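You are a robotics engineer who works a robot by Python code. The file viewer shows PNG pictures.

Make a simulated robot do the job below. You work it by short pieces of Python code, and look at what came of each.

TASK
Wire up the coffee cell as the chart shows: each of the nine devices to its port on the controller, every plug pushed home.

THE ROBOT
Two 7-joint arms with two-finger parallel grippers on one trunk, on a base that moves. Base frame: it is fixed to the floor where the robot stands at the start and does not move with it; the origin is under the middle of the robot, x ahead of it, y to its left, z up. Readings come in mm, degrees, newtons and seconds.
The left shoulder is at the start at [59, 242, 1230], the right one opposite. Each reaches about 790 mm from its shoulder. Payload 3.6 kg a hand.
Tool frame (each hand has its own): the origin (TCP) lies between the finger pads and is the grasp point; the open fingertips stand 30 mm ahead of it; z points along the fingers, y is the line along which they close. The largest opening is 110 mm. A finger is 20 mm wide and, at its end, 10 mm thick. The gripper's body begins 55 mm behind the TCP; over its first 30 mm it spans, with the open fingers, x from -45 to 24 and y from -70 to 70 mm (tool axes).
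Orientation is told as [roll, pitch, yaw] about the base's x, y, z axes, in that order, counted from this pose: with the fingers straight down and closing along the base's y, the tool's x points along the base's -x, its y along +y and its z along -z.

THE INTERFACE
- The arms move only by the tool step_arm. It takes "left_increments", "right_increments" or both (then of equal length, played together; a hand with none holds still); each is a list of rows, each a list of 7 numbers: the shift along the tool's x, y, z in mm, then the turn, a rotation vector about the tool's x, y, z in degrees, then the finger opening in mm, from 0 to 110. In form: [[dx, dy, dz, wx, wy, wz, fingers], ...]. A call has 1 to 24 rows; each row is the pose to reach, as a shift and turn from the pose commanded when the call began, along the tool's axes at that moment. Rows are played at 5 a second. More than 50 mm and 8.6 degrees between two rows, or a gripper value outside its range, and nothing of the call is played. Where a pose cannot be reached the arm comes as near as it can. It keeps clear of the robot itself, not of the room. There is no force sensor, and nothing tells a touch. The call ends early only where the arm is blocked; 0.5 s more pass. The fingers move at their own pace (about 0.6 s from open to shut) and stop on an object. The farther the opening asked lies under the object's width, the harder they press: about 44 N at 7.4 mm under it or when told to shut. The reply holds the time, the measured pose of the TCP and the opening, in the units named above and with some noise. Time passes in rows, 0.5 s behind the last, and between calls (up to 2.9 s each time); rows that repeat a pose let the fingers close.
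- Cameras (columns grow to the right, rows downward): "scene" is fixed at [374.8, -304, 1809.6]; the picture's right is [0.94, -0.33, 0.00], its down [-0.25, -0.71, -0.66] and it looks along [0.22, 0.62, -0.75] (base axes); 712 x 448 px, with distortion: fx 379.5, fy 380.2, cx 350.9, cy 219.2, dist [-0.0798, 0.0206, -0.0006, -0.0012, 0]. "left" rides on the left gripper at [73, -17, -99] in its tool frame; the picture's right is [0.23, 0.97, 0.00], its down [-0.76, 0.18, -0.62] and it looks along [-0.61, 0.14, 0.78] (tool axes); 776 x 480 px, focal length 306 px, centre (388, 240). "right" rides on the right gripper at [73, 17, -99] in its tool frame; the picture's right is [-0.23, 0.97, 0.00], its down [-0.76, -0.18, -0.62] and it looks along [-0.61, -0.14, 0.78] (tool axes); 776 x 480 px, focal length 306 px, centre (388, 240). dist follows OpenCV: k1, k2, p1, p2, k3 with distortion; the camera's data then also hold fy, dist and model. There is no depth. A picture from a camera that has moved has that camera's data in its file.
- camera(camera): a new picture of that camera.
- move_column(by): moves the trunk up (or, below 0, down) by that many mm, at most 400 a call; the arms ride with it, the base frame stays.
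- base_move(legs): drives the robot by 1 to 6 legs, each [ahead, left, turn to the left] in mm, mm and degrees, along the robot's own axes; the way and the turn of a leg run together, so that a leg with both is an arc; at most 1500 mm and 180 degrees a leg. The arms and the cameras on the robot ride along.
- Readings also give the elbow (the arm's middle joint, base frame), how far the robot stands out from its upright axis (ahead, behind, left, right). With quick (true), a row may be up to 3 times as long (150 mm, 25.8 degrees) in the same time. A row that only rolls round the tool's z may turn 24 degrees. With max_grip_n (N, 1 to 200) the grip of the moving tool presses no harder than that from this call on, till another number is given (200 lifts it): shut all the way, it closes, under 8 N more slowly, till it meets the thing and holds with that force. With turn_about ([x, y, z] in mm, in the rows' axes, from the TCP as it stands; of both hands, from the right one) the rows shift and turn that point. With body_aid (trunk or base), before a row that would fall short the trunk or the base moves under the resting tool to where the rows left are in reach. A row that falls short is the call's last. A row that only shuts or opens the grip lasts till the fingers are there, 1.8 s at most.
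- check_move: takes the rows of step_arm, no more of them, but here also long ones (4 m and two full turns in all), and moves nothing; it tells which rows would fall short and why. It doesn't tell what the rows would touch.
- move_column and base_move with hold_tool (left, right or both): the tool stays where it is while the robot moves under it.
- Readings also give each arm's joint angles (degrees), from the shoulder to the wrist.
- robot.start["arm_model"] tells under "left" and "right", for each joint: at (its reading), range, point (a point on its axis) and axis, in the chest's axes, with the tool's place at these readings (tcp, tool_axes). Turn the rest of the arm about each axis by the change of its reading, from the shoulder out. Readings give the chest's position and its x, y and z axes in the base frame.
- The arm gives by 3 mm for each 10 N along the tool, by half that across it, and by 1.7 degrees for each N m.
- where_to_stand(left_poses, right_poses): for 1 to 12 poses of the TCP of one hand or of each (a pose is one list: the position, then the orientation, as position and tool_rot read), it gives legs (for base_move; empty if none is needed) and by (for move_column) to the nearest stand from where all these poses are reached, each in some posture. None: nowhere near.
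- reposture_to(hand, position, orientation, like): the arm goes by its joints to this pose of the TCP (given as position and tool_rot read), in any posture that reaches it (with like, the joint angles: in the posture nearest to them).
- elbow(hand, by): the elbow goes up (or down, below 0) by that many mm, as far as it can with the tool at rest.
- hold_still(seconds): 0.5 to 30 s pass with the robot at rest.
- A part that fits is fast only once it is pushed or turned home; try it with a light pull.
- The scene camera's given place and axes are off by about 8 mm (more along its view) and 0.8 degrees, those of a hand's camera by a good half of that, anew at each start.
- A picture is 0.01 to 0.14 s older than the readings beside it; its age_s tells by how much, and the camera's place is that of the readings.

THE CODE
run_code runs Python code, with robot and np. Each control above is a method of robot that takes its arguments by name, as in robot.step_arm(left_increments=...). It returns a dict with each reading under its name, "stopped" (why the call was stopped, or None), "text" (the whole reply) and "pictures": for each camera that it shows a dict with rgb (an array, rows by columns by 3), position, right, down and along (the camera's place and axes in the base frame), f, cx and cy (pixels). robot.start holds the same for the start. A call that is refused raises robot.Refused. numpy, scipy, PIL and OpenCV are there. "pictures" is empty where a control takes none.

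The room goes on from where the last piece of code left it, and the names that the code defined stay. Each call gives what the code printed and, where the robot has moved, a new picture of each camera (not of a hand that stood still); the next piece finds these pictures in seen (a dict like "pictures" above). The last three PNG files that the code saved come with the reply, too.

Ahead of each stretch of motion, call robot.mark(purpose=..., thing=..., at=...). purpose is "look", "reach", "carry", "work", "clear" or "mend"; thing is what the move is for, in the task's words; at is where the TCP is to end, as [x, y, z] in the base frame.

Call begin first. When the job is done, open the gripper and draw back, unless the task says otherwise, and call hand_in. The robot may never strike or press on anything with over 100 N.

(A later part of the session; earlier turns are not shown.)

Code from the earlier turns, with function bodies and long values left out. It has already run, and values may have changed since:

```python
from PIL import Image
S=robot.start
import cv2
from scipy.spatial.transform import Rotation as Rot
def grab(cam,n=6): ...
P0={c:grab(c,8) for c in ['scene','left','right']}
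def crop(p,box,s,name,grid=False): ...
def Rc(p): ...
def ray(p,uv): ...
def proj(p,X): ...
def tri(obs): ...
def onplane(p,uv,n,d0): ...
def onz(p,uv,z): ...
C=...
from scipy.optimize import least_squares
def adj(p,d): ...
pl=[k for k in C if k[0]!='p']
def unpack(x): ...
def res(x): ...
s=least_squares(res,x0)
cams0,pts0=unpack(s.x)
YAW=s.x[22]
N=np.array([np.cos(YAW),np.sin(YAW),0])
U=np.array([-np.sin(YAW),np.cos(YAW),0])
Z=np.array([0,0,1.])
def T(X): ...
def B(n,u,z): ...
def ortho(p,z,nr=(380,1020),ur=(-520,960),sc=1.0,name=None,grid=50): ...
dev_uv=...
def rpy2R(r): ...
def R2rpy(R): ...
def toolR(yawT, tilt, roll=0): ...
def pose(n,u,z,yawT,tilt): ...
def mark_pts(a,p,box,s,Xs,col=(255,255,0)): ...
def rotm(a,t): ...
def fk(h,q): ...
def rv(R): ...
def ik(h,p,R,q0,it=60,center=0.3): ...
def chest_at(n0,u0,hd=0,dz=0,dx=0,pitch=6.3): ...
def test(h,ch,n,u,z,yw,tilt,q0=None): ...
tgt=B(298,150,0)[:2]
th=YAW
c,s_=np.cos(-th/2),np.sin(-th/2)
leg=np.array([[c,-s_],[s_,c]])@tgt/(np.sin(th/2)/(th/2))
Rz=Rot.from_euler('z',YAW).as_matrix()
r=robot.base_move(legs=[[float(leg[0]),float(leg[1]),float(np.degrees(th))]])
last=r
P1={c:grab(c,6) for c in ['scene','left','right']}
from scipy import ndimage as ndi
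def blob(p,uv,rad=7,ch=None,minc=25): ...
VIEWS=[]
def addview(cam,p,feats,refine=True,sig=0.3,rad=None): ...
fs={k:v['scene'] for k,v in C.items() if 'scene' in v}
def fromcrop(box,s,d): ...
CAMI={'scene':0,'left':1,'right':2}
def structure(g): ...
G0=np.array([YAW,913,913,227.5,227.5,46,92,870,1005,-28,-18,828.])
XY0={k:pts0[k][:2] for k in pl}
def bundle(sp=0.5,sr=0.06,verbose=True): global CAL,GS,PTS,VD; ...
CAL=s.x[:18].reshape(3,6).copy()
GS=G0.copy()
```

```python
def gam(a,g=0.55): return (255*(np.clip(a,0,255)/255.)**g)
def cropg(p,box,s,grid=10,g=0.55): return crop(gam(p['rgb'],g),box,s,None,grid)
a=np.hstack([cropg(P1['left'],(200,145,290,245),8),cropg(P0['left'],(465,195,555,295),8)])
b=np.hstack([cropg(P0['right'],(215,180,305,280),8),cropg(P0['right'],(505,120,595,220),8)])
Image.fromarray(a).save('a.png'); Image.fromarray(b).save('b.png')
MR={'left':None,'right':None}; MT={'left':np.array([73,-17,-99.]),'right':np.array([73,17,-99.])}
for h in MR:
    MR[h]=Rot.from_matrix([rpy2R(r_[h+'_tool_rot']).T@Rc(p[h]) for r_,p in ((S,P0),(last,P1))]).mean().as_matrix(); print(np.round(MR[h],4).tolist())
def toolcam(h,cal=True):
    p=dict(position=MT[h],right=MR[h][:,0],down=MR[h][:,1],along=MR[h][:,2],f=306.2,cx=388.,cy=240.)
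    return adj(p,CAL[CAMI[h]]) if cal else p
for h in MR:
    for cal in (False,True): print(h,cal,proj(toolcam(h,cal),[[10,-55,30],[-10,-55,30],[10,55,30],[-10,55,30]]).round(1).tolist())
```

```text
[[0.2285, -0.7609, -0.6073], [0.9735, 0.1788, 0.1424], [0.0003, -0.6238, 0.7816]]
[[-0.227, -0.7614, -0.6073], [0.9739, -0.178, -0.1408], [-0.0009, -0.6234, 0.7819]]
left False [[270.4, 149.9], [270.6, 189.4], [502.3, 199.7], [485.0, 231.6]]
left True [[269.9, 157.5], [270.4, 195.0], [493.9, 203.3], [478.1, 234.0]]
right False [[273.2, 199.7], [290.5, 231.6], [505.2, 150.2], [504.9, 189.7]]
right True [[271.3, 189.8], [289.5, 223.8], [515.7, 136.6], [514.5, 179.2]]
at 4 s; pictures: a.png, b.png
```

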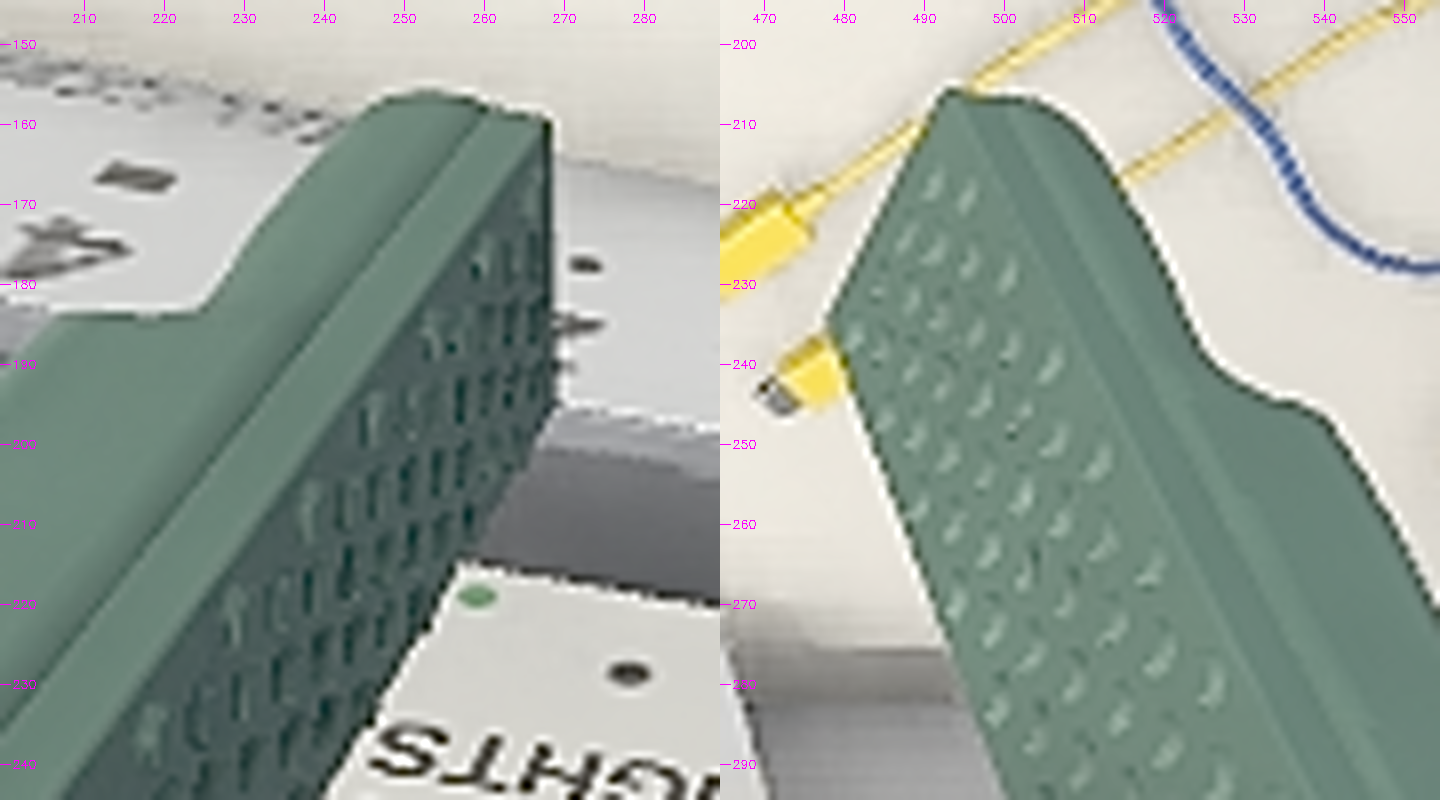

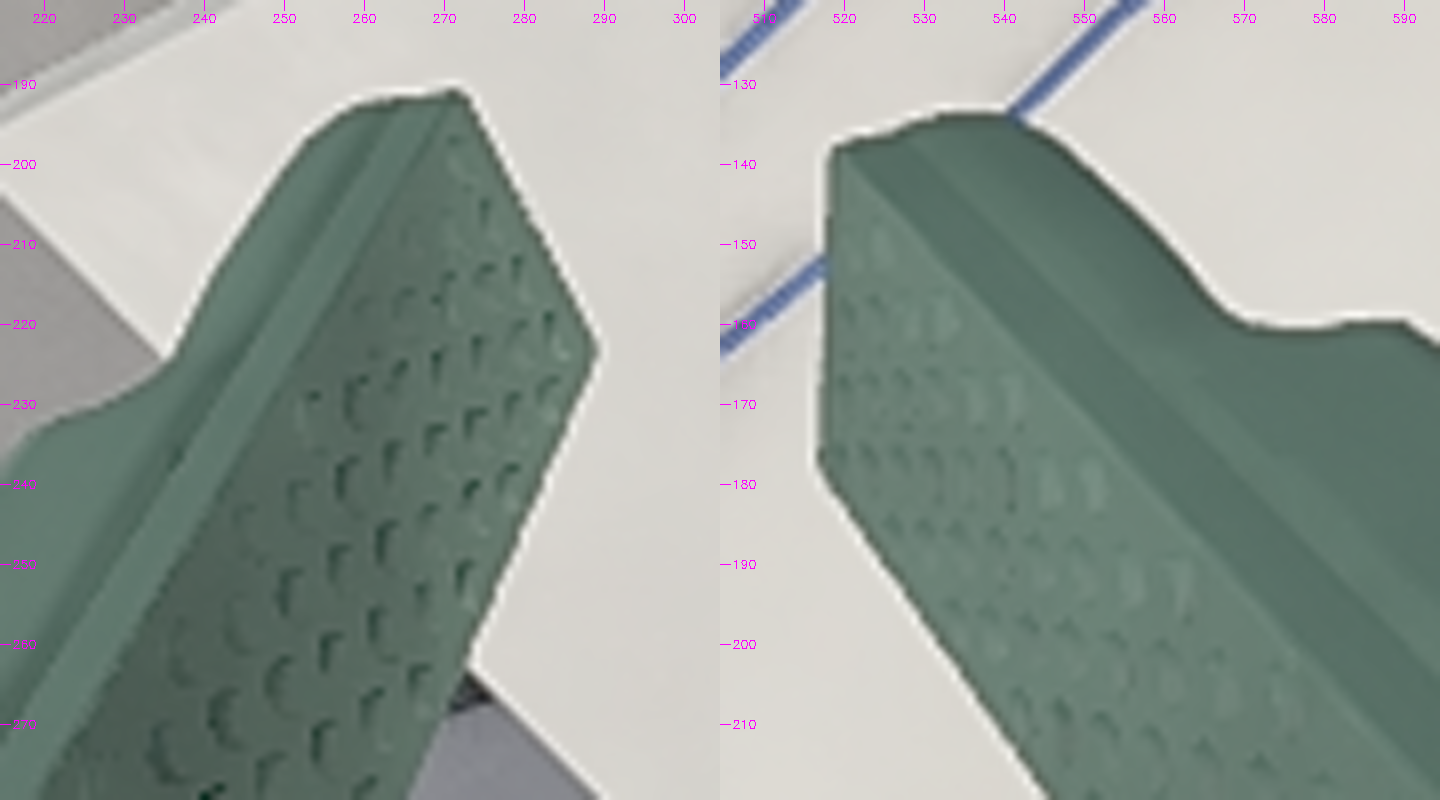

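```python
for h in MR:
    al=np.array([0,0,-5.])-MT[h]; al/=np.linalg.norm(al); rt=np.cross(al,[0,0,-1.]); rt/=np.linalg.norm(rt)
    if rt[1]<0: rt=-rt
    M=np.array([rt,np.cross(al,rt),al]).T; print(np.abs(M-MR[h]).max()); MR[h]=M
FING={'left':[(268.3,159.2),(269.2,194.8),(493.2,205.2),(477.8,234.5)],'right':[(271.8,190.2),(289.6,223.3),(518.2,137.8),(516.4,177.4)]}
FG=np.array([9.5,55,30.])
def bundle(sp=0.5,sr=0.06,verbose=True):
    global CAL,GS,PTS,VD,FG,YAW,N,U
    free=sorted({k for v in VIEWS for k in v['f'] if k[0] not in 'pdl'})
    nv=len(VIEWS); o=33+2*len(free)
    def unp(x):
        pts=structure(x[18:30]); pts.update({k:np.r_[x[33+2*i:35+2*i],x[29]] for i,k in enumerate(free)}); return pts
    def rs(x,ret=False):
        pts=unp(x); r=[]; per=[]
        for i,v in enumerate(VIEWS):
            ci=CAMI[v['cam']]; p=v['p']
            if ci: p=adj(p,x[o+6*i:o+6*i+6])
            p=adj(p,x[6*ci:6*ci+6]); ks=list(v['f'])
            e=np.atleast_2d(proj(p,np.array([pts[k] for k in ks])))-np.array([v['f'][k][0] for k in ks]); per.append(dict(zip(ks,e.round(1))))
            r.append((e/np.array([v['f'][k][1] for k in ks])[:,None]).ravel()); r.append(x[o+6*i:o+6*i+6]/np.array([sp]*3+[sr]*3))
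        w,y,z=x[30:33]
        for h in FING:
            e=proj(adj(toolcam(h,False),x[6*CAMI[h]:6*CAMI[h]+6]),[[w,-y,z],[-w,-y,z],[w,y,z],[-w,y,z]])-FING[h]; r.append(e.ravel()/0.5); per.append(dict(enumerate(e.round(1))))
        r.append((x[30:33]-[9.7,55,30])/np.array([.5,.3,.5]))
        r.append(x[:18]/np.array([5,5,8,.6,.6,.6]+[3,3,4,.4,.4,.4]*2))
        return per if ret else np.concatenate(r)
    x0=np.r_[CAL.ravel(),GS,FG,np.ravel([XY0[k] for k in free]),np.zeros(6*nv)]
    s=least_squares(rs,x0,loss='soft_l1',f_scale=2.0,x_scale='jac'); CAL=s.x[:18].reshape(3,6); GS=s.x[18:30]; FG=s.x[30:33]; PTS=unp(s.x); VD=s.x[o:].reshape(-1,6)
    YAW=GS[0]; N=np.array([np.cos(YAW),np.sin(YAW),0]); U=np.array([-np.sin(YAW),np.cos(YAW),0])
    if verbose:
        sd=np.sqrt(np.diag(np.linalg.inv(s.jac.T@s.jac)))
        print('CAL\n',CAL,'\nsd\n',sd[:18].reshape(3,6),'\nyaw',np.degrees(GS[0]),np.degrees(sd[18]),GS[1:],'\n',sd[19:30],'FG',FG,'rms',np.sqrt(np.mean(s.fun**2)))
        print(VD[-6:])
        print([(i,{k:v.tolist() for k,v in e.items() if abs(v).max()>0.9}) for i,e in enumerate(rs(s.x,True)) if max(abs(v).max() for v in e.values())>0.9])
bundle()
def cal(cam,p): return adj(p,CAL[CAMI[cam]])
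def tool_of(h,p):
    R=Rc(p)@MR[h].T; return np.array(p['position'])-R@MT[h],R
CMD={h:tool_of(h,P1[h]) for h in MR}; WID={'left':110.,'right':110.}
LOG=[]
def plan(h,wps,v=40,w=7.5,blend=0.35,ease=True):
    # wps: list of (pos,R,width[,speed]); smooth path through them, rows in the base frame
    P=[CMD[h][0]]+[np.array(x[0],float) for x in wps]; Rs=[CMD[h][1]]+[x[1] for x in wps]; W=[WID[h]]+[x[2] for x in wps]
    Ts=[0]
    for i,x in enumerate(wps):
        vi=x[3] if len(x)>3 else v
        Ts.append(Ts[-1]+max(np.linalg.norm(P[i+1]-P[i])/vi,np.degrees(np.linalg.norm(rv(Rs[i].T@Rs[i+1])))/w,0.5))
    def at(t):
        t=min(max(t,0),Ts[-1]); i=min(np.searchsorted(Ts,t,side='right')-1,len(wps)-1); f=(t-Ts[i])/(Ts[i+1]-Ts[i])
        return P[i]+(P[i+1]-P[i])*f,Rs[i]@cv2.Rodrigues(rv(Rs[i].T@Rs[i+1])*f)[0],W[i]+(W[i+1]-W[i])*f
    k=1.0 if ease else 0.0
    n=int(np.ceil(Ts[-1]+2*k)); out=[]
    for t in np.linspace(-k,Ts[-1]+k,n+1)[1:]:
        sm=[at(t+d) for d in np.linspace(-k,k,9)]; Rm=sm[4][1]
        out.append((np.mean([a[0] for a in sm],0),Rm@cv2.Rodrigues(np.mean([rv(Rm.T@a[1]) for a in sm],0))[0],float(np.mean([a[2] for a in sm]))))
    return out
def torows(h,path):
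    p0,R0_=CMD[h]; return [[float(z) for z in np.r_[R0_.T@(p-p0),np.degrees(rv(R0_.T@R)),np.clip(w,0,110)]] for p,R,w in path]
def play(paths,**kw):
    global last
    n=max(len(p) for p in paths.values()); paths={h:p+[p[-1]]*(n-len(p)) for h,p in paths.items()}
    for i in range(0,n,24):
        r=robot.step_arm(**{h+'_increments':torows(h,p[i:i+24]) for h,p in paths.items()},**kw); last=r
        for h,p in paths.items():
            e=p[i:i+24][-1]; CMD[h]=(e[0],e[1]); WID[h]=e[2]
            m=np.array(r[h+'_position']); Rm=rpy2R(r[h+'_tool_rot']); LOG.append((h,e[0],e[1],m,Rm,r[h+'_joint angles']))
            print(h,'T',T(m).round(1),'err',(T(m)-T(e[0])).round(1),np.degrees(rv(Rm@e[1].T)).round(1),'w',r[h+'_width'],'q',np.round(r[h+'_joint angles']).astype(int).tolist(),'chest',np.round(r['chest position']).tolist(),'t',r['time_s'])
        if r['stopped']: print('STOPPED',r['stopped'],r['text']); return r
    return r
def check(h,path):
    idx=sorted(set(np.linspace(0,len(path)-1,min(24,len(path))).round().astype(int)))
    return robot.check_move(**{h+'_increments':torows(h,[path[i] for i in idx])})['text']
def go(h,wps,purpose,thing,v=40,w=7.5,chk=True,**kw):
    path=plan(h,wps,v,w)
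    robot.mark(purpose=purpose,thing=thing,at=[float(x) for x in np.round(wps[-1][0])])
    return play({h:path},**kw)
for k in ('E1','F1','F2','A1','A2','C1','C2','D2','G1','G2','H1','H2','I1','I2','J1'): print(k,T(PTS[k]).round(1))
Rg=toolR(-46,30); e1=T(PTS['E1']); fw=np.array([np.cos(np.radians(-46)),np.sin(np.radians(-46)),0])
wp=[(B(*(e1-fw*40+[0,0,150])),Rg,38)]
path=plan('left',wp); print(len(path)); print(check('left',path))
```

```text
0.0017205679055768697
0.0009173738351959115
CAL
 [[-1.32  0.32  9.38 -0.73  0.75  0.11]
 [ 2.93 -1.63 -4.89  0.11 -0.1   0.29]
 [-2.01  3.14  7.76 -0.19 -0.01 -0.1 ]] 
sd
 [[3.31 2.92 2.18 0.14 0.16 0.13]
 [0.28 0.53 0.93 0.15 0.08 0.08]
 [0.28 0.54 0.88 0.17 0.09 0.07]] 
yaw 13.26156394586975 0.08698637818930537 [ 911.17  911.55  230.62  230.73   45.96   91.97  868.51 1002.93  -30.41  -14.37  826.53] 
 [1.45 1.21 1.28 1.23 0.1  0.18 1.62 1.37 0.19 0.24 1.59] FG [ 9.49 55.03 29.98] rms 0.42217255496335165
[[ 0.    0.   -0.    0.    0.    0.  ]
 [ 0.14 -0.18  0.04  0.03  0.02  0.01]
 [-0.31  0.19  0.21 -0.03 -0.09  0.01]
 [-0.21  0.13 -0.1  -0.03 -0.03  0.01]
 [ 0.41 -0.11 -0.16  0.03  0.1  -0.02]]
[]
E1 [781.8 443.5 826.5]
F1 [845.3 664.6 826.5]
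F2 [848.2 712.8 826.5]
A1 [618.9 279.  826.5]
A2 [666.7 276.3 826.5]
C1 [555.8 416.8 826.5]
C2 [601.1 397.3 826.5]
D2 [598.1 579.3 826.5]
G1 [570.3 -65.7 826.5]
G2 [616.  -49.6 826.5]
H1 [809.7  42.1 826.5]
H2 [857.   49.5 826.5]
I1 [ 775.2 -274.7  826.5]
I2 [ 784.1 -228.2  826.5]
J1 [812.3 -42.  826.5]
10
every row is in reach
at 4 s; pictures: scene
```

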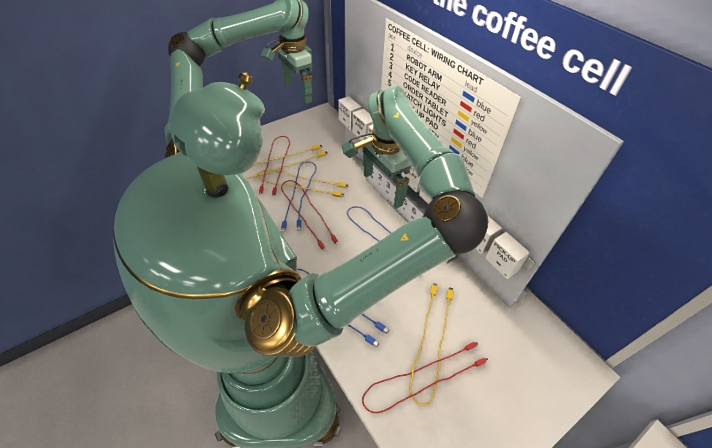

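```python
r=go('left',wp,'reach','yellow lead plug for port 3')
V=grab('left',5); print(T(tool_of('left',V)[0]),T(CMD['left'][0]))
crop(V,(200,0,776,330),2.5,'a.png',20)
```

```text
left T [752.9 473.3 976.7] err [-1.2  1.   0.2] [ 0. -0.  0.] w 38.4 q [103, 78, -114, 115, 102, -50, 3] chest [294.0, 223.0, 1233.0] t 7.1
[752.56 472.62 976.94] [754.03 472.28 976.53]
at 7 s; pictures: scene, left, a.png
```

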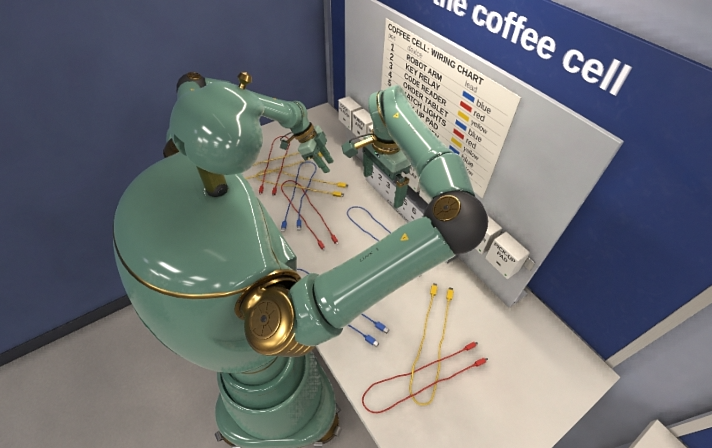

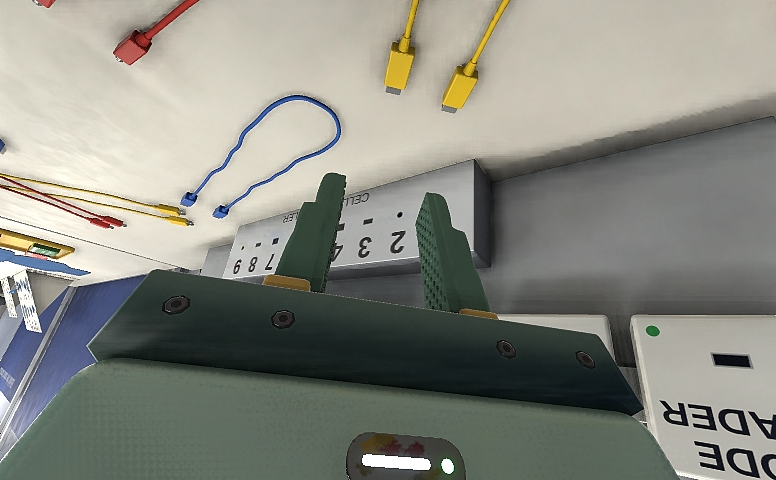

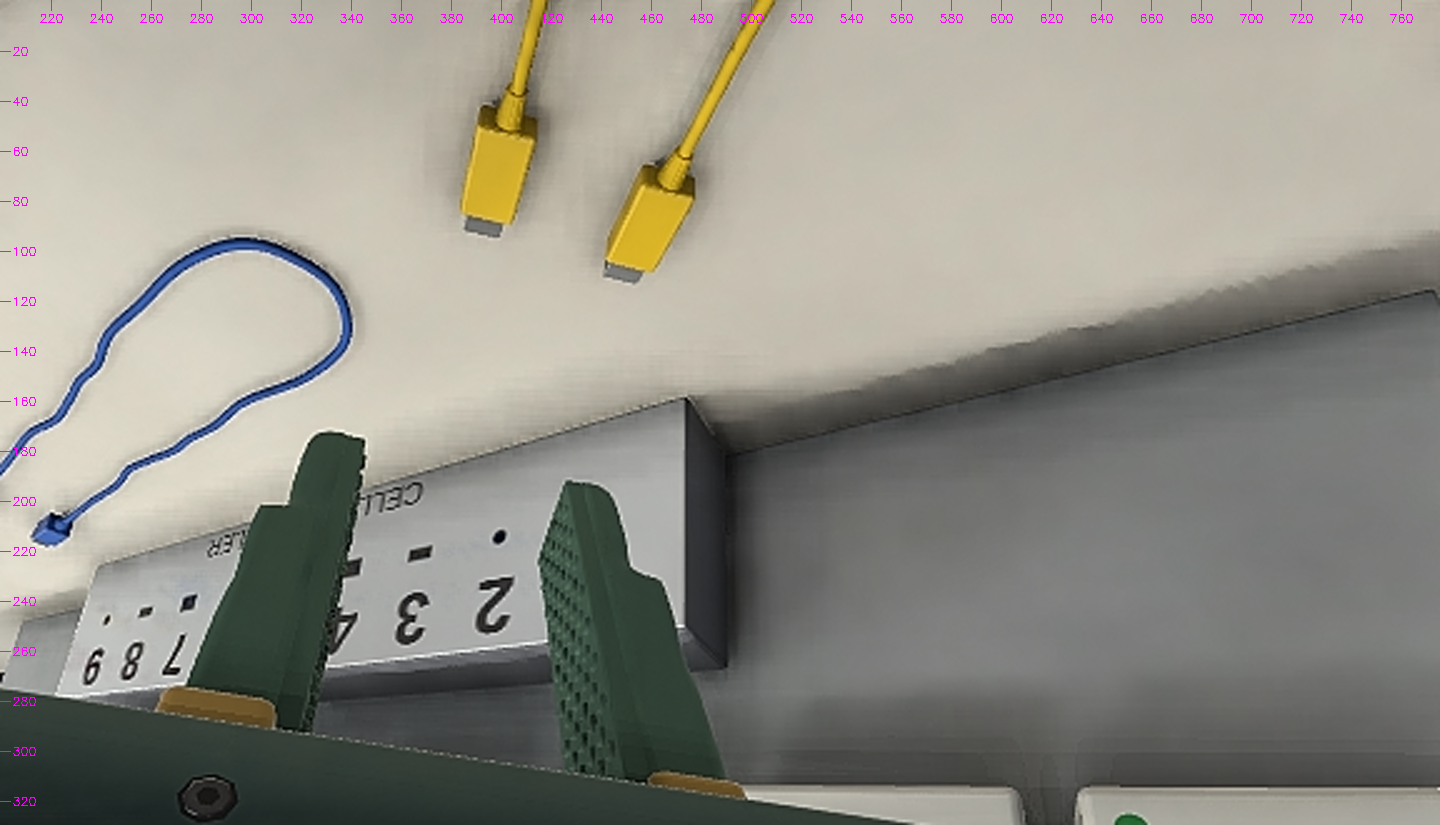

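```python
def autoview(cam,p,keys=None,tol=3.0,add=True):
    pc=cal(cam,p); f={}
    for k in (keys or [a+str(j) for a in 'pdl' for j in range(1,10)]):
        X=PTS[k]; d=(X-pc['position'])@Rc(pc)[:,2]
        if d<40: continue
        uv=proj(pc,X)
        ext=np.abs(proj(pc,[X+U*9+Z*6,X+U*9-Z*6,X-U*9+Z*6,X-U*9-Z*6])-uv).max(); rad=int(ext*1.3+3)
        if not(rad<uv[0]<775-rad and rad<uv[1]<479-rad): continue
        b=blob(p,uv,rad,ch=0 if k[0]=='l' else None)
        if b is not None and np.linalg.norm(b-uv)<tol: f[k]=(b,0.3)
    print({k:(v[0]-proj(pc,PTS[k])).round(1).tolist() for k,v in f.items()})
    if add and f: VIEWS.append(dict(cam=cam,p={k:v for k,v in p.items() if k!='rgb'},f=f))
    return f
autoview('left',V,['p2','p3','p7','p8','p9','d1','l1'],tol=5)
bundle()
Vc=cal('left',V); VE=V
print(T(onplane(Vc,(474.3,158.0),N,GS[1])),T(onplane(Vc,(239,225),N,GS[1])),T(onplane(cal('right',P1['right']),(629.3,146),N,GS[1])),T(onplane(cal('left',P1['left']),(326.3,175.5),N,GS[1])),T(onplane(cal('left',P0['left']),(463,268.3),N,GS[1])))
crop(V,(375,25,490,120),12,'a.png',5)
crop(V,(700,335,765,385),12,'b.png',5)
crop(P1['right'],(620,25,690,105),14,'c.png',5)
```

```text
{'p2': [-0.3, -0.0], 'p3': [-0.2, -0.2], 'p7': [0.1, -0.5], 'p8': [0.1, -0.5], 'p9': [0.2, -0.6], 'd1': [-1.7, 1.7], 'l1': [-1.8, 1.1]}
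CAL
 [[-2.26  0.12  9.1  -0.72  0.81  0.04]
 [ 3.07 -2.01 -5.13 -0.04 -0.14  0.23]
 [-2.05  2.93  7.49 -0.3   0.01 -0.1 ]] 
sd
 [[3.26 2.87 2.03 0.13 0.15 0.12]
 [0.25 0.42 0.77 0.09 0.07 0.06]
 [0.27 0.47 0.74 0.12 0.09 0.07]] 
yaw 13.305961529117047 0.07865117204778489 [ 911.68  911.76  229.76  229.96   45.94   91.9   869.4  1003.91  -30.49  -14.45  827.26] 
 [0.91 0.82 1.14 1.12 0.07 0.13 0.85 0.73 0.14 0.17 1.01] FG [ 9.51 55.1  29.97] rms 0.42963889877733746
[[-0.   -0.   -0.    0.   -0.   -0.  ]
 [ 0.14 -0.34  0.13  0.06  0.03  0.03]
 [-0.29  0.2   0.22 -0.03 -0.09  0.01]
 [-0.39 -0.08 -0.15 -0.01 -0.03  0.03]
 [ 0.35 -0.01 -0.27  0.02  0.1  -0.03]
 [ 0.32  0.13 -0.02 -0.05 -0.   -0.04]]
[]
[911.68 453.7  820.91] [911.68   8.42 818.99] [911.68 450.1  825.32] [911.68 453.39 824.18] [911.68 451.71 823.5 ]
at 7 s; pictures: a.png, b.png, c.png
```

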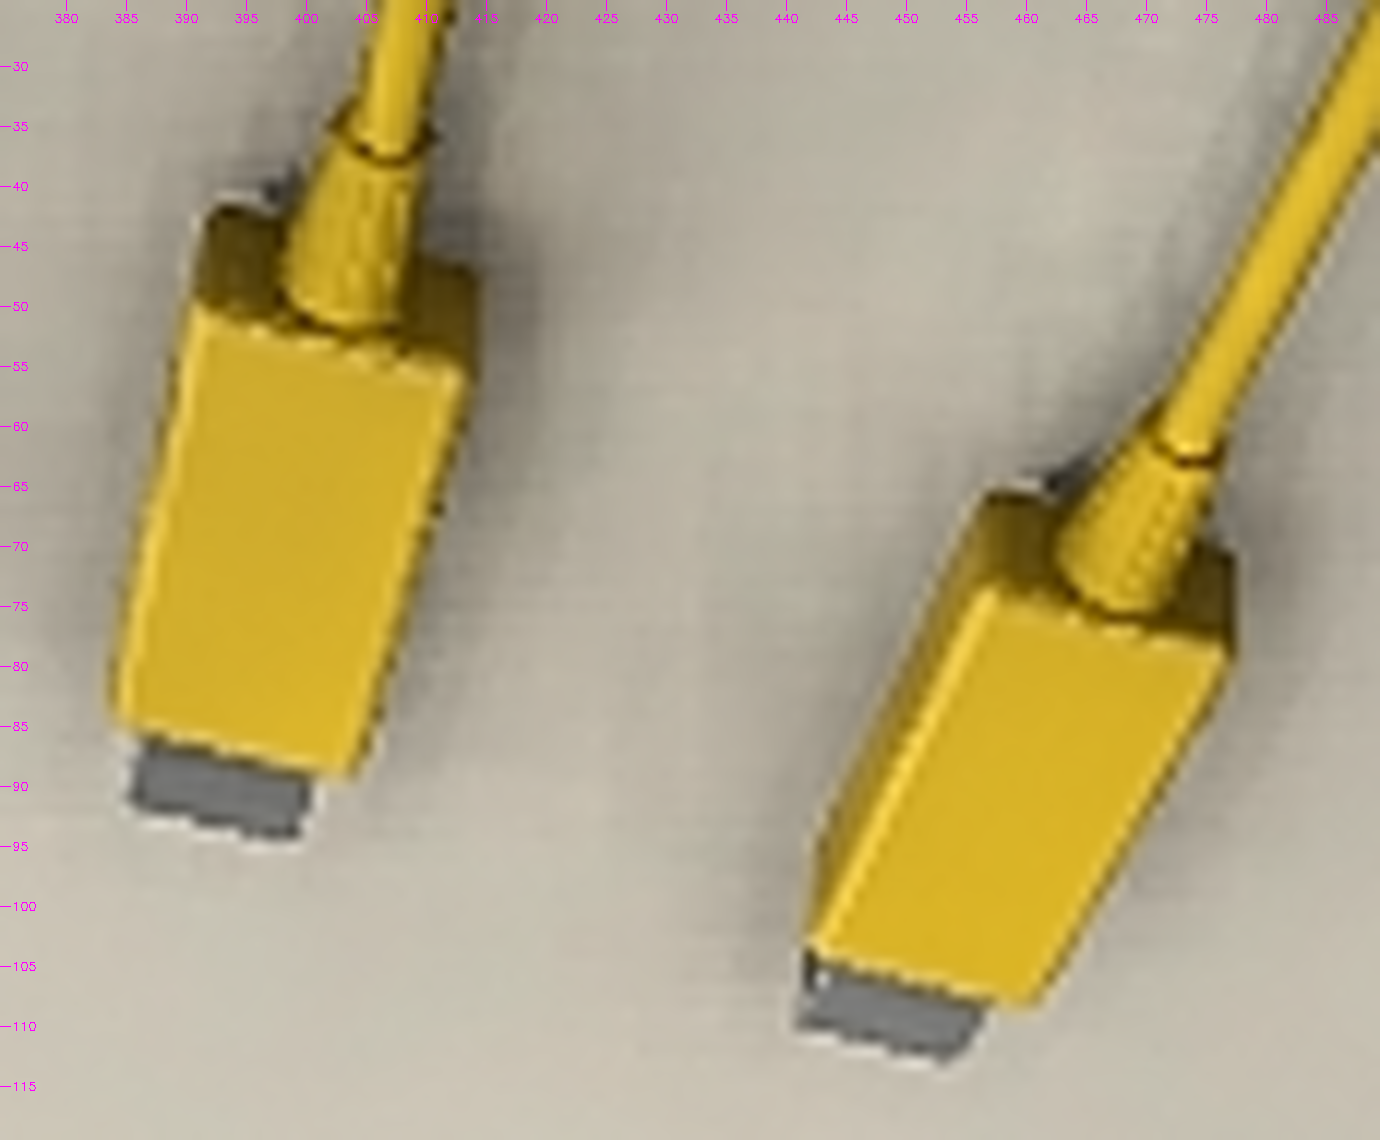

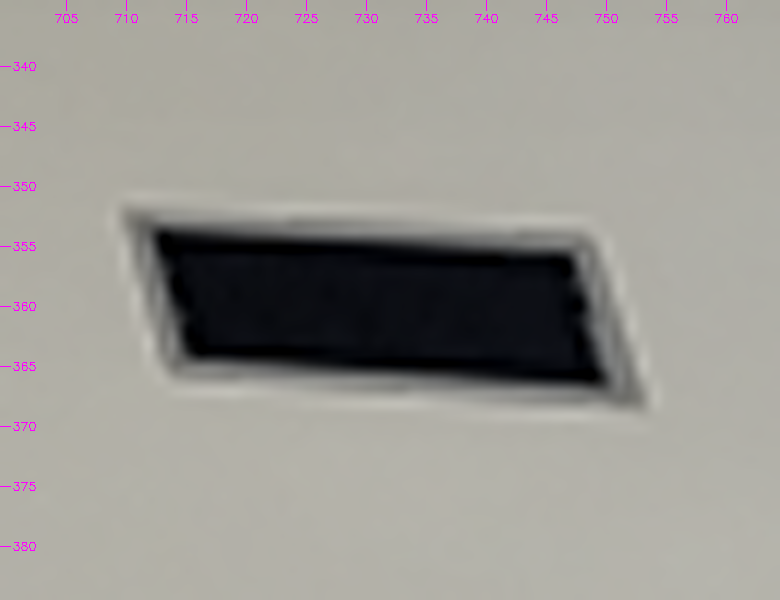

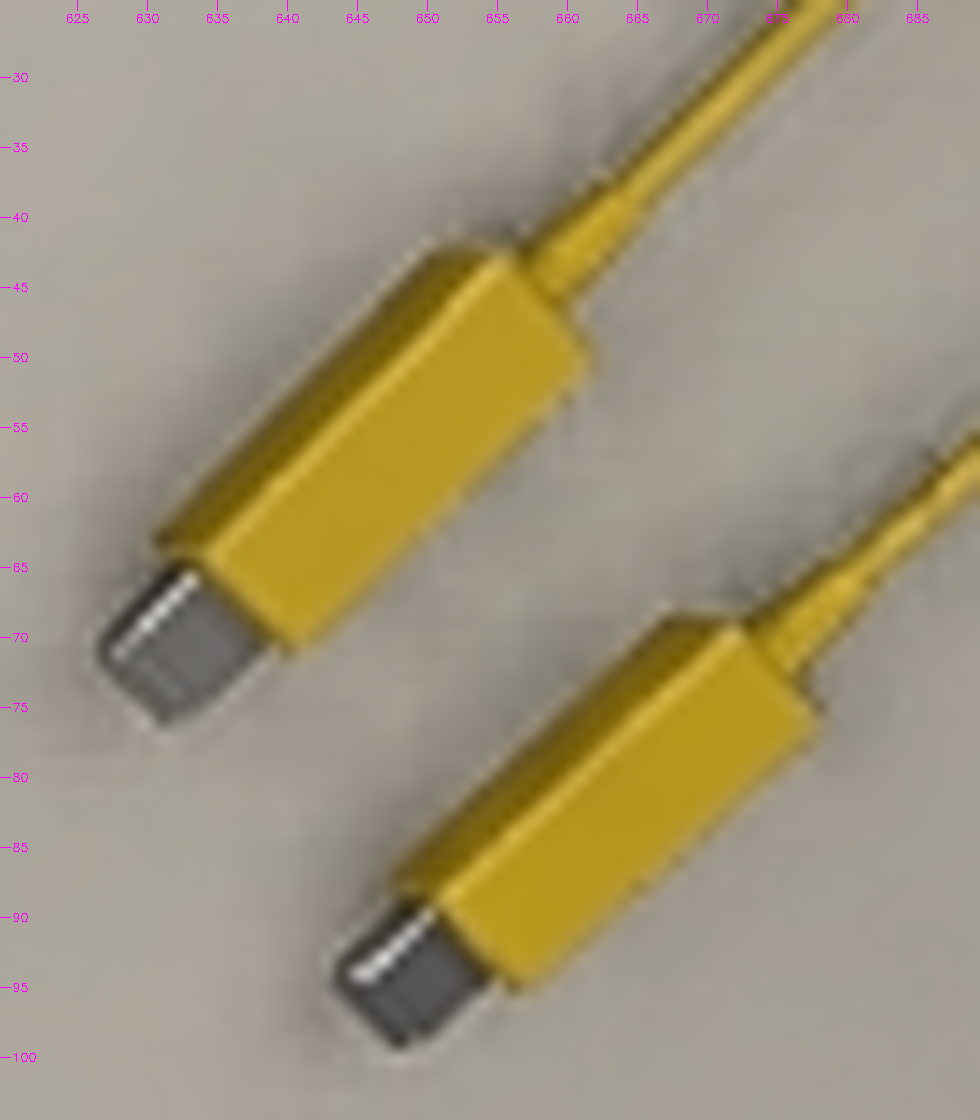

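```python
def plugR(yawT): return Rot.from_euler('z',yawT+np.degrees(YAW),degrees=True).as_matrix()
# keys: (x: 0 front, -1 rear, 1 tip; y sign; z sign)
obs=[(Vc,0,{(-1,-1,1):(390.3,50.3),(-1,1,1):(413.7,55.3),(0,-1,1):(383.7,84.7),(0,1,1):(404,89.5),(-1,-1,-1):(391.8,41.3),(-1,1,-1):(414.5,46.3),(1,-1,1):(385,91.5),(1,1,1):(399.3,94.6)},0.4),
(Vc,1,{(-1,-1,1):(456.7,73.2),(-1,1,1):(477.6,78.3),(0,-1,1):(442,104),(0,1,1):(461,108.7),(-1,-1,-1):(456.8,65),(-1,1,-1):(477.5,70.5),(0,-1,-1):(442.5,96),(1,-1,1):(440.6,109.8),(1,1,1):(454.3,113)},0.4),
(cal('right',P1['right']),0,{(-1,-1,1):(655.3,42.3),(-1,1,1):(662.3,50),(0,-1,1):(633.5,64.5),(0,1,1):(640.7,71.5),(-1,-1,-1):(650.7,42),(0,-1,-1):(630.3,63.3),(1,-1,1):(627.3,71.7),(1,1,1):(631.5,76.3)},0.6),
(cal('right',P1['right']),1,{(-1,-1,1):(672,68.7),(-1,1,1):(678.5,75.3),(0,-1,1):(650.5,89),(0,1,1):(657,95.7),(-1,-1,-1):(667.5,68.2),(0,-1,-1):(647.3,87.7),(1,-1,1):(644.5,95),(1,1,1):(648.3,99.3)},0.6)]
def rs(x):
    L,W,H,l,w,hh,zt=x[:7]; r=[]
    for p,i,o,sg in obs:
        n,u,yw=x[7+3*i:10+3*i]
        for (a,b,c),uv in o.items():
            X=np.array([l,b*w/2,c*hh/2]) if a==1 else np.array([a*L,b*W/2,c*H/2])
            r+=list((proj(p,B(n,u,zt+H/2)+plugR(yw)@X)-uv)/sg)
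    return np.r_[r,(hh-4.5)/0.5]
s=least_squares(rs,[30,18,10,9,14,4.5,820,792,433,-46,830,465,-46]); print(s.x,np.sqrt(np.mean(s.fun**2)),np.sqrt(np.diag(np.linalg.inv(s.jac.T@s.jac))))
q=np.array([T(onplane(Vc,uv,N,GS[2])) for uv in [(712,353.5),(747.3,355.5),(750.3,366.7),(714.7,364.3),(709.5,351.7),(749,353.7),(753.5,368.7),(713.3,366)]]); print(q-q[:4].mean(0))
```

```text
[ 29.42  16.23   8.66   8.54  11.82   3.63 817.92 794.81 432.3  -44.64 833.4  463.3  -46.  ] 0.6762326631319876 [0.18 0.16 0.23 0.25 0.32 0.4  0.22 0.16 0.15 0.31 0.18 0.14 0.33]
[[ 0.   -6.62 -2.83]
 [ 0.    6.76 -2.78]
 [ 0.    6.58  2.8 ]
 [ 0.   -6.71  2.81]
 [ 0.   -7.44 -3.73]
 [ 0.    7.59 -3.75]
 [ 0.    7.52  3.69]
 [ 0.   -7.45  3.75]]
at 7 s; pictures: none, as the robot has not moved
```

```python
ZT=819.0
def fwd(yw): return np.array([np.cos(np.radians(yw)),np.sin(np.radians(yw)),0])
def grasp_T(n,u,yw,clr=1.0,df=4.0): return np.array([n,u,ZT+30.73+clr])-fwd(yw)*(df+23.23)
g=grasp_T(794.8,432.3,-44.8); Rg=toolR(-44.8,30)
r=go('left',[(B(*(g+[0,0,40])),Rg,34)],'reach','yellow lead plug for port 3',v=30)
V=grab('left',5); print(T(tool_of('left',V)[0]),T(CMD['left'][0]))
autoview('left',V,['p2','p3','p7','p8','p9','d1','l1'],add=False)
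crop(V,(340,60,520,210),8,'a.png',5)
```

```text
left T [776.3 448.5 891.7] err [ 0.8 -3.   1. ] [ 0.3  0.  -0.1] w 34.4 q [93, 66, -119, 106, 89, -35, 7] chest [295.0, 223.0, 1231.0] t 9.0
[776.58 449.73 890.67] [775.48 451.49 890.73]
{'p2': [0.3, -0.5], 'p3': [0.2, -0.5]}
at 9 s; pictures: scene, left, a.png
```

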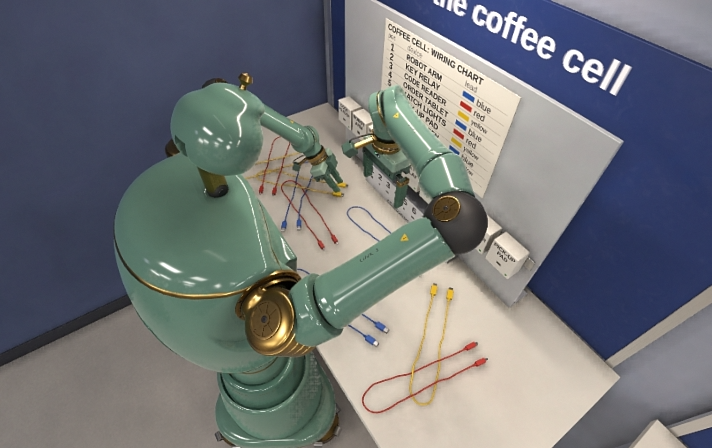

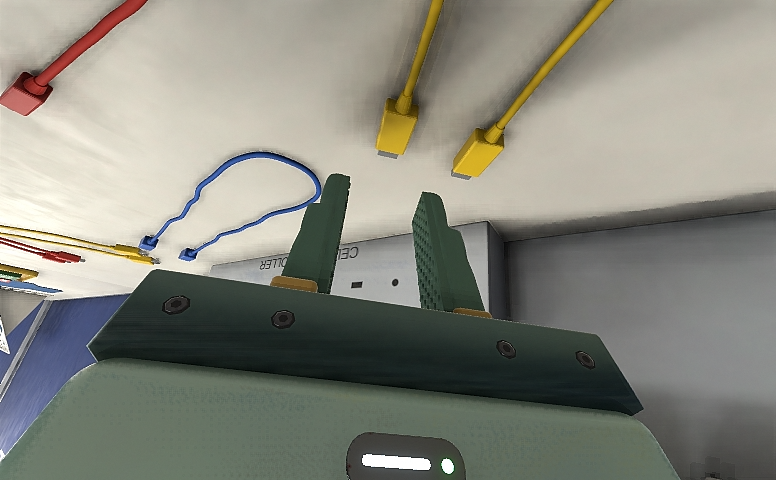

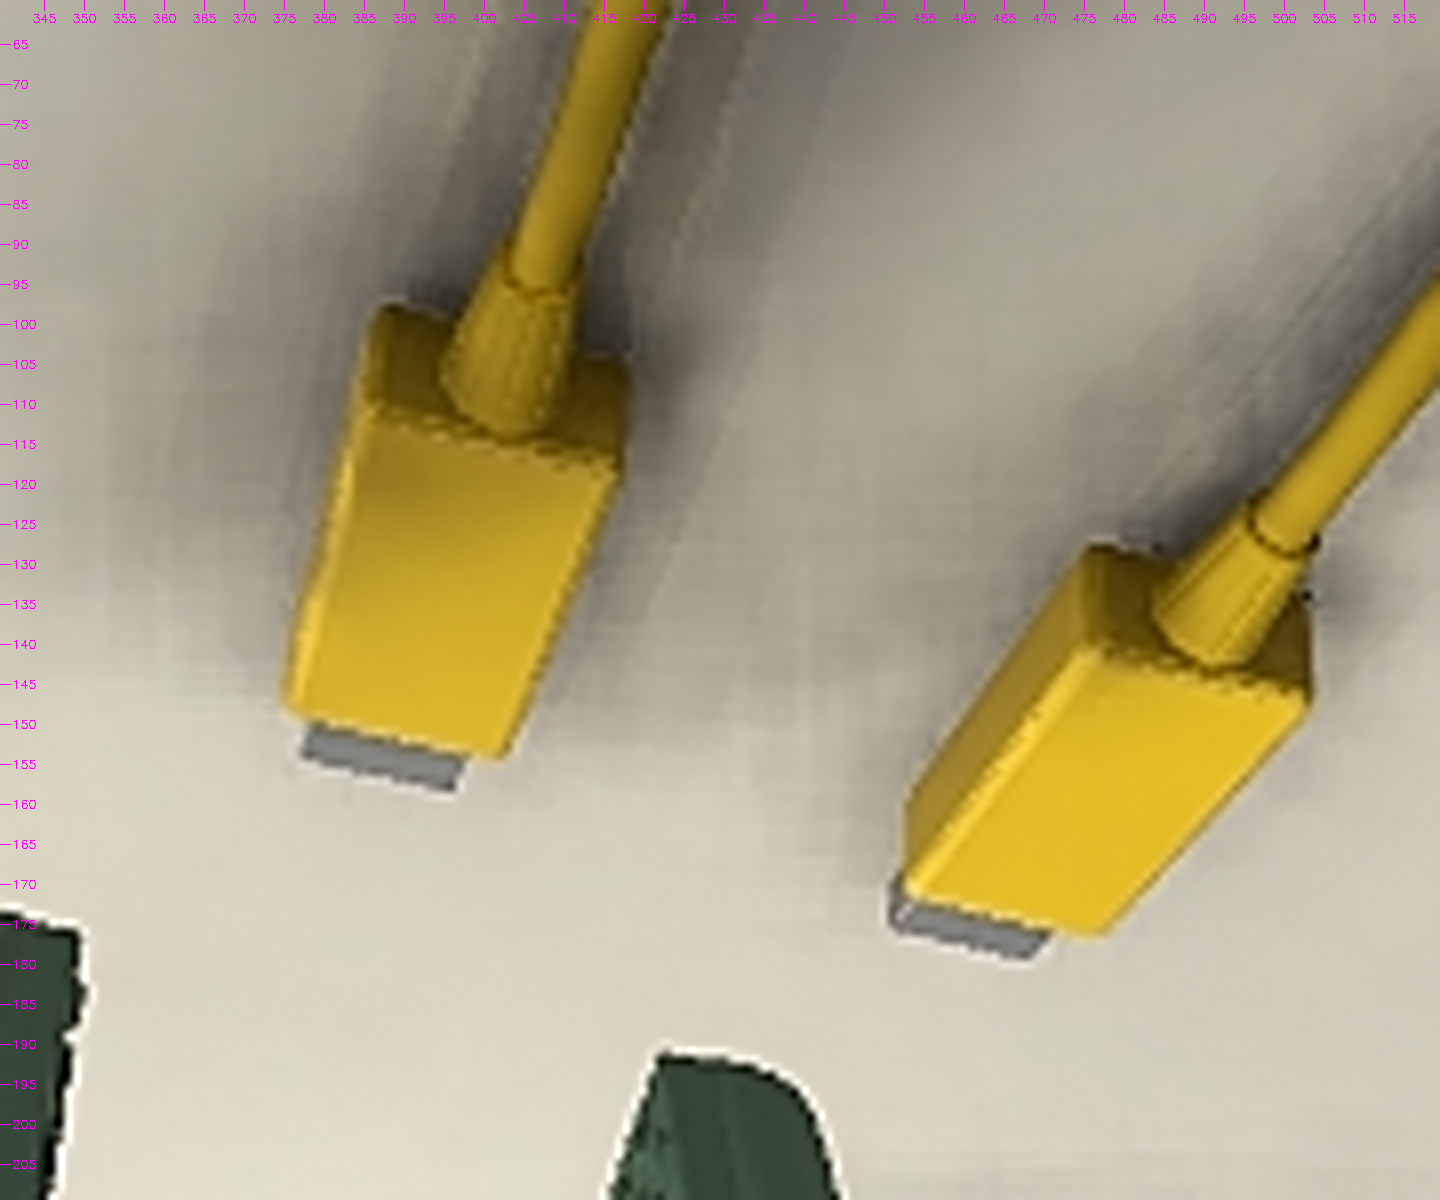

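```python
V2=grab('left',3); print(T(tool_of('left',V2)[0]),T(tool_of('left',V)[0]),T(CMD['left'][0]),np.degrees(rv(tool_of('left',V2)[1]@CMD['left'][1].T)))
print(T(tool_of('left',seen['left'])[0]),seen['left']['age_s'])
autoview('left',V,['p2','p3'],add=False); autoview('left',V2,['p2','p3'],add=False)
autoview('left',V,['p2','p3'],add=True); bundle(verbose=False); print(CAL,GS,VD[-2:])
Vc=cal('left',adj(VE,VD[-2])); Vb=cal('left',adj(V,VD[-1]))
obs=[(Vc,)+obs[0][1:],(Vc,)+obs[1][1:],
(Vb,0,{(-1,-1,1):(384.5,110.3),(-1,1,1):(417.3,117.7),(0,-1,1):(374.8,148.5),(0,1,1):(402.7,154.7),(-1,-1,-1):(386.3,96.8),(-1,1,-1):(418.3,104.7),(1,-1,1):(377,154),(1,1,1):(396.2,158.5)},0.4),
(Vb,1,{(-1,-1,1):(475.3,140.2),(-1,1,1):(503.7,146.7),(0,-1,1):(452.5,171.3),(0,1,1):(477.7,176.8),(-1,-1,-1):(475.3,127),(0,-1,-1):(452.5,160),(1,-1,1):(450.6,175.7),(1,1,1):(468,179.6)},0.4)]
s=least_squares(rs,s.x); print(s.x,np.sqrt(np.mean(s.fun**2)),np.sqrt(np.diag(np.linalg.inv(s.jac.T@s.jac))))
print(tri([(Vc,(474.3,158.0)),(Vb,(487.3,220.3))]), T(tri([(Vc,(474.3,158.0)),(Vb,(487.3,220.3))])[0]))
crop(V,(460,200,530,260),12,'a.png',5)
```

```text
[776.58 449.73 890.67] [776.58 449.73 890.67] [775.48 451.49 890.73] [ 0.34  0.02 -0.06]
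[776.58 449.73 890.67] 0.05
{'p2': [0.3, -0.5], 'p3': [0.2, -0.5]}
{'p2': [0.3, -0.5], 'p3': [0.2, -0.5]}
{'p2': [0.3, -0.5], 'p3': [0.2, -0.5]}
[[-2.22  0.11  8.84 -0.73  0.81  0.04]
 [ 3.06 -2.01 -5.09 -0.03 -0.14  0.23]
 [-2.03  2.94  7.54 -0.29  0.   -0.11]] [   0.23  911.82  911.88  229.73  229.93   45.96   91.93  869.09 1003.71  -30.5   -14.46  826.99] [[ 0.4   0.   -0.02 -0.04 -0.   -0.04]
 [-0.06  0.17 -0.01 -0.01 -0.   -0.  ]]
[ 29.31  16.21   8.54   7.91  11.82   3.9  819.71 794.1  433.72 -44.91 832.43 464.26 -45.95] 0.94753163571906 [0.15 0.11 0.14 0.28 0.2  0.42 0.36 0.29 0.25 0.2  0.37 0.18 0.23]
(array([783.42, 651.5 , 820.66]), [array([-0.1,  0. ]), array([ 0.1, -0. ])]) [912.34 453.69 820.66]
at 9 s; pictures: a.png
```

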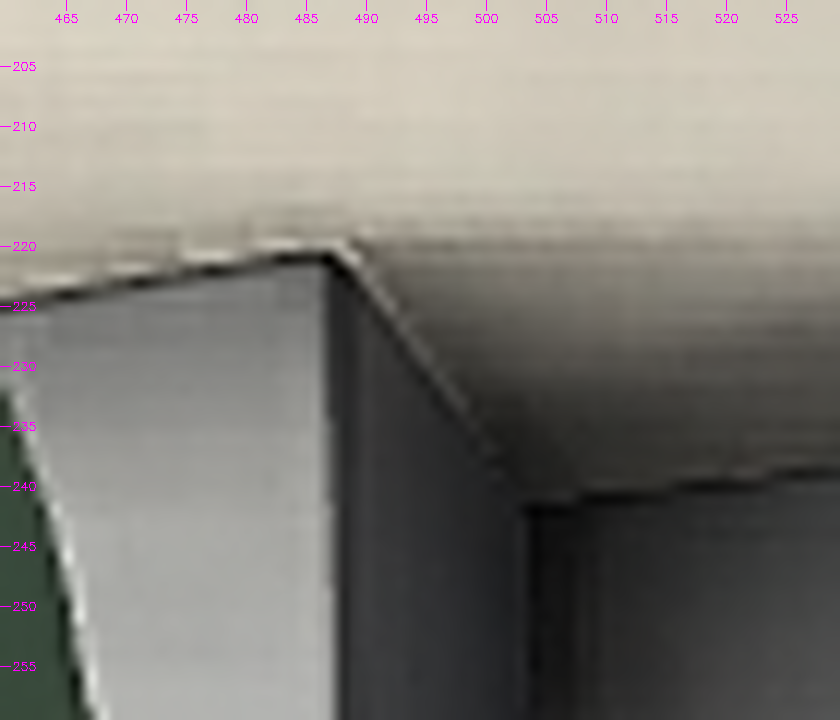

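```python
ZT=820.0
g=grasp_T(794.1,433.7,-44.9,clr=0.8); Rg=toolR(-44.9,30)
path=plan('left',[(B(*(g+[0,0,10])),Rg,32,20),(B(*g),Rg,30,8)])
path+=[(path[-1][0],Rg,30),(path[-1][0],Rg,0)]
robot.mark(purpose='reach',thing='yellow lead plug for port 3',at=B(*g).round().tolist())
r=play({'left':path})
V=grab('left',5); print(T(tool_of('left',V)[0]),T(CMD['left'][0]),np.degrees(rv(tool_of('left',V)[1]@CMD['left'][1].T)))
crop(V,(320,130,460,270),9,'a.png',5)
```

```text
left T [775.9 452.3 852.7] err [ 1.1 -0.6  1.2] [0.3 0.1 0.1] w 15.4 q [87, 63, -119, 101, 86, -29, 4] chest [295.0, 222.0, 1231.0] t 10.7
[776.12 452.62 852.98] [774.81 452.92 851.53] [0.23 0.22 0.1 ]
at 11 s; pictures: scene, left, a.png
```

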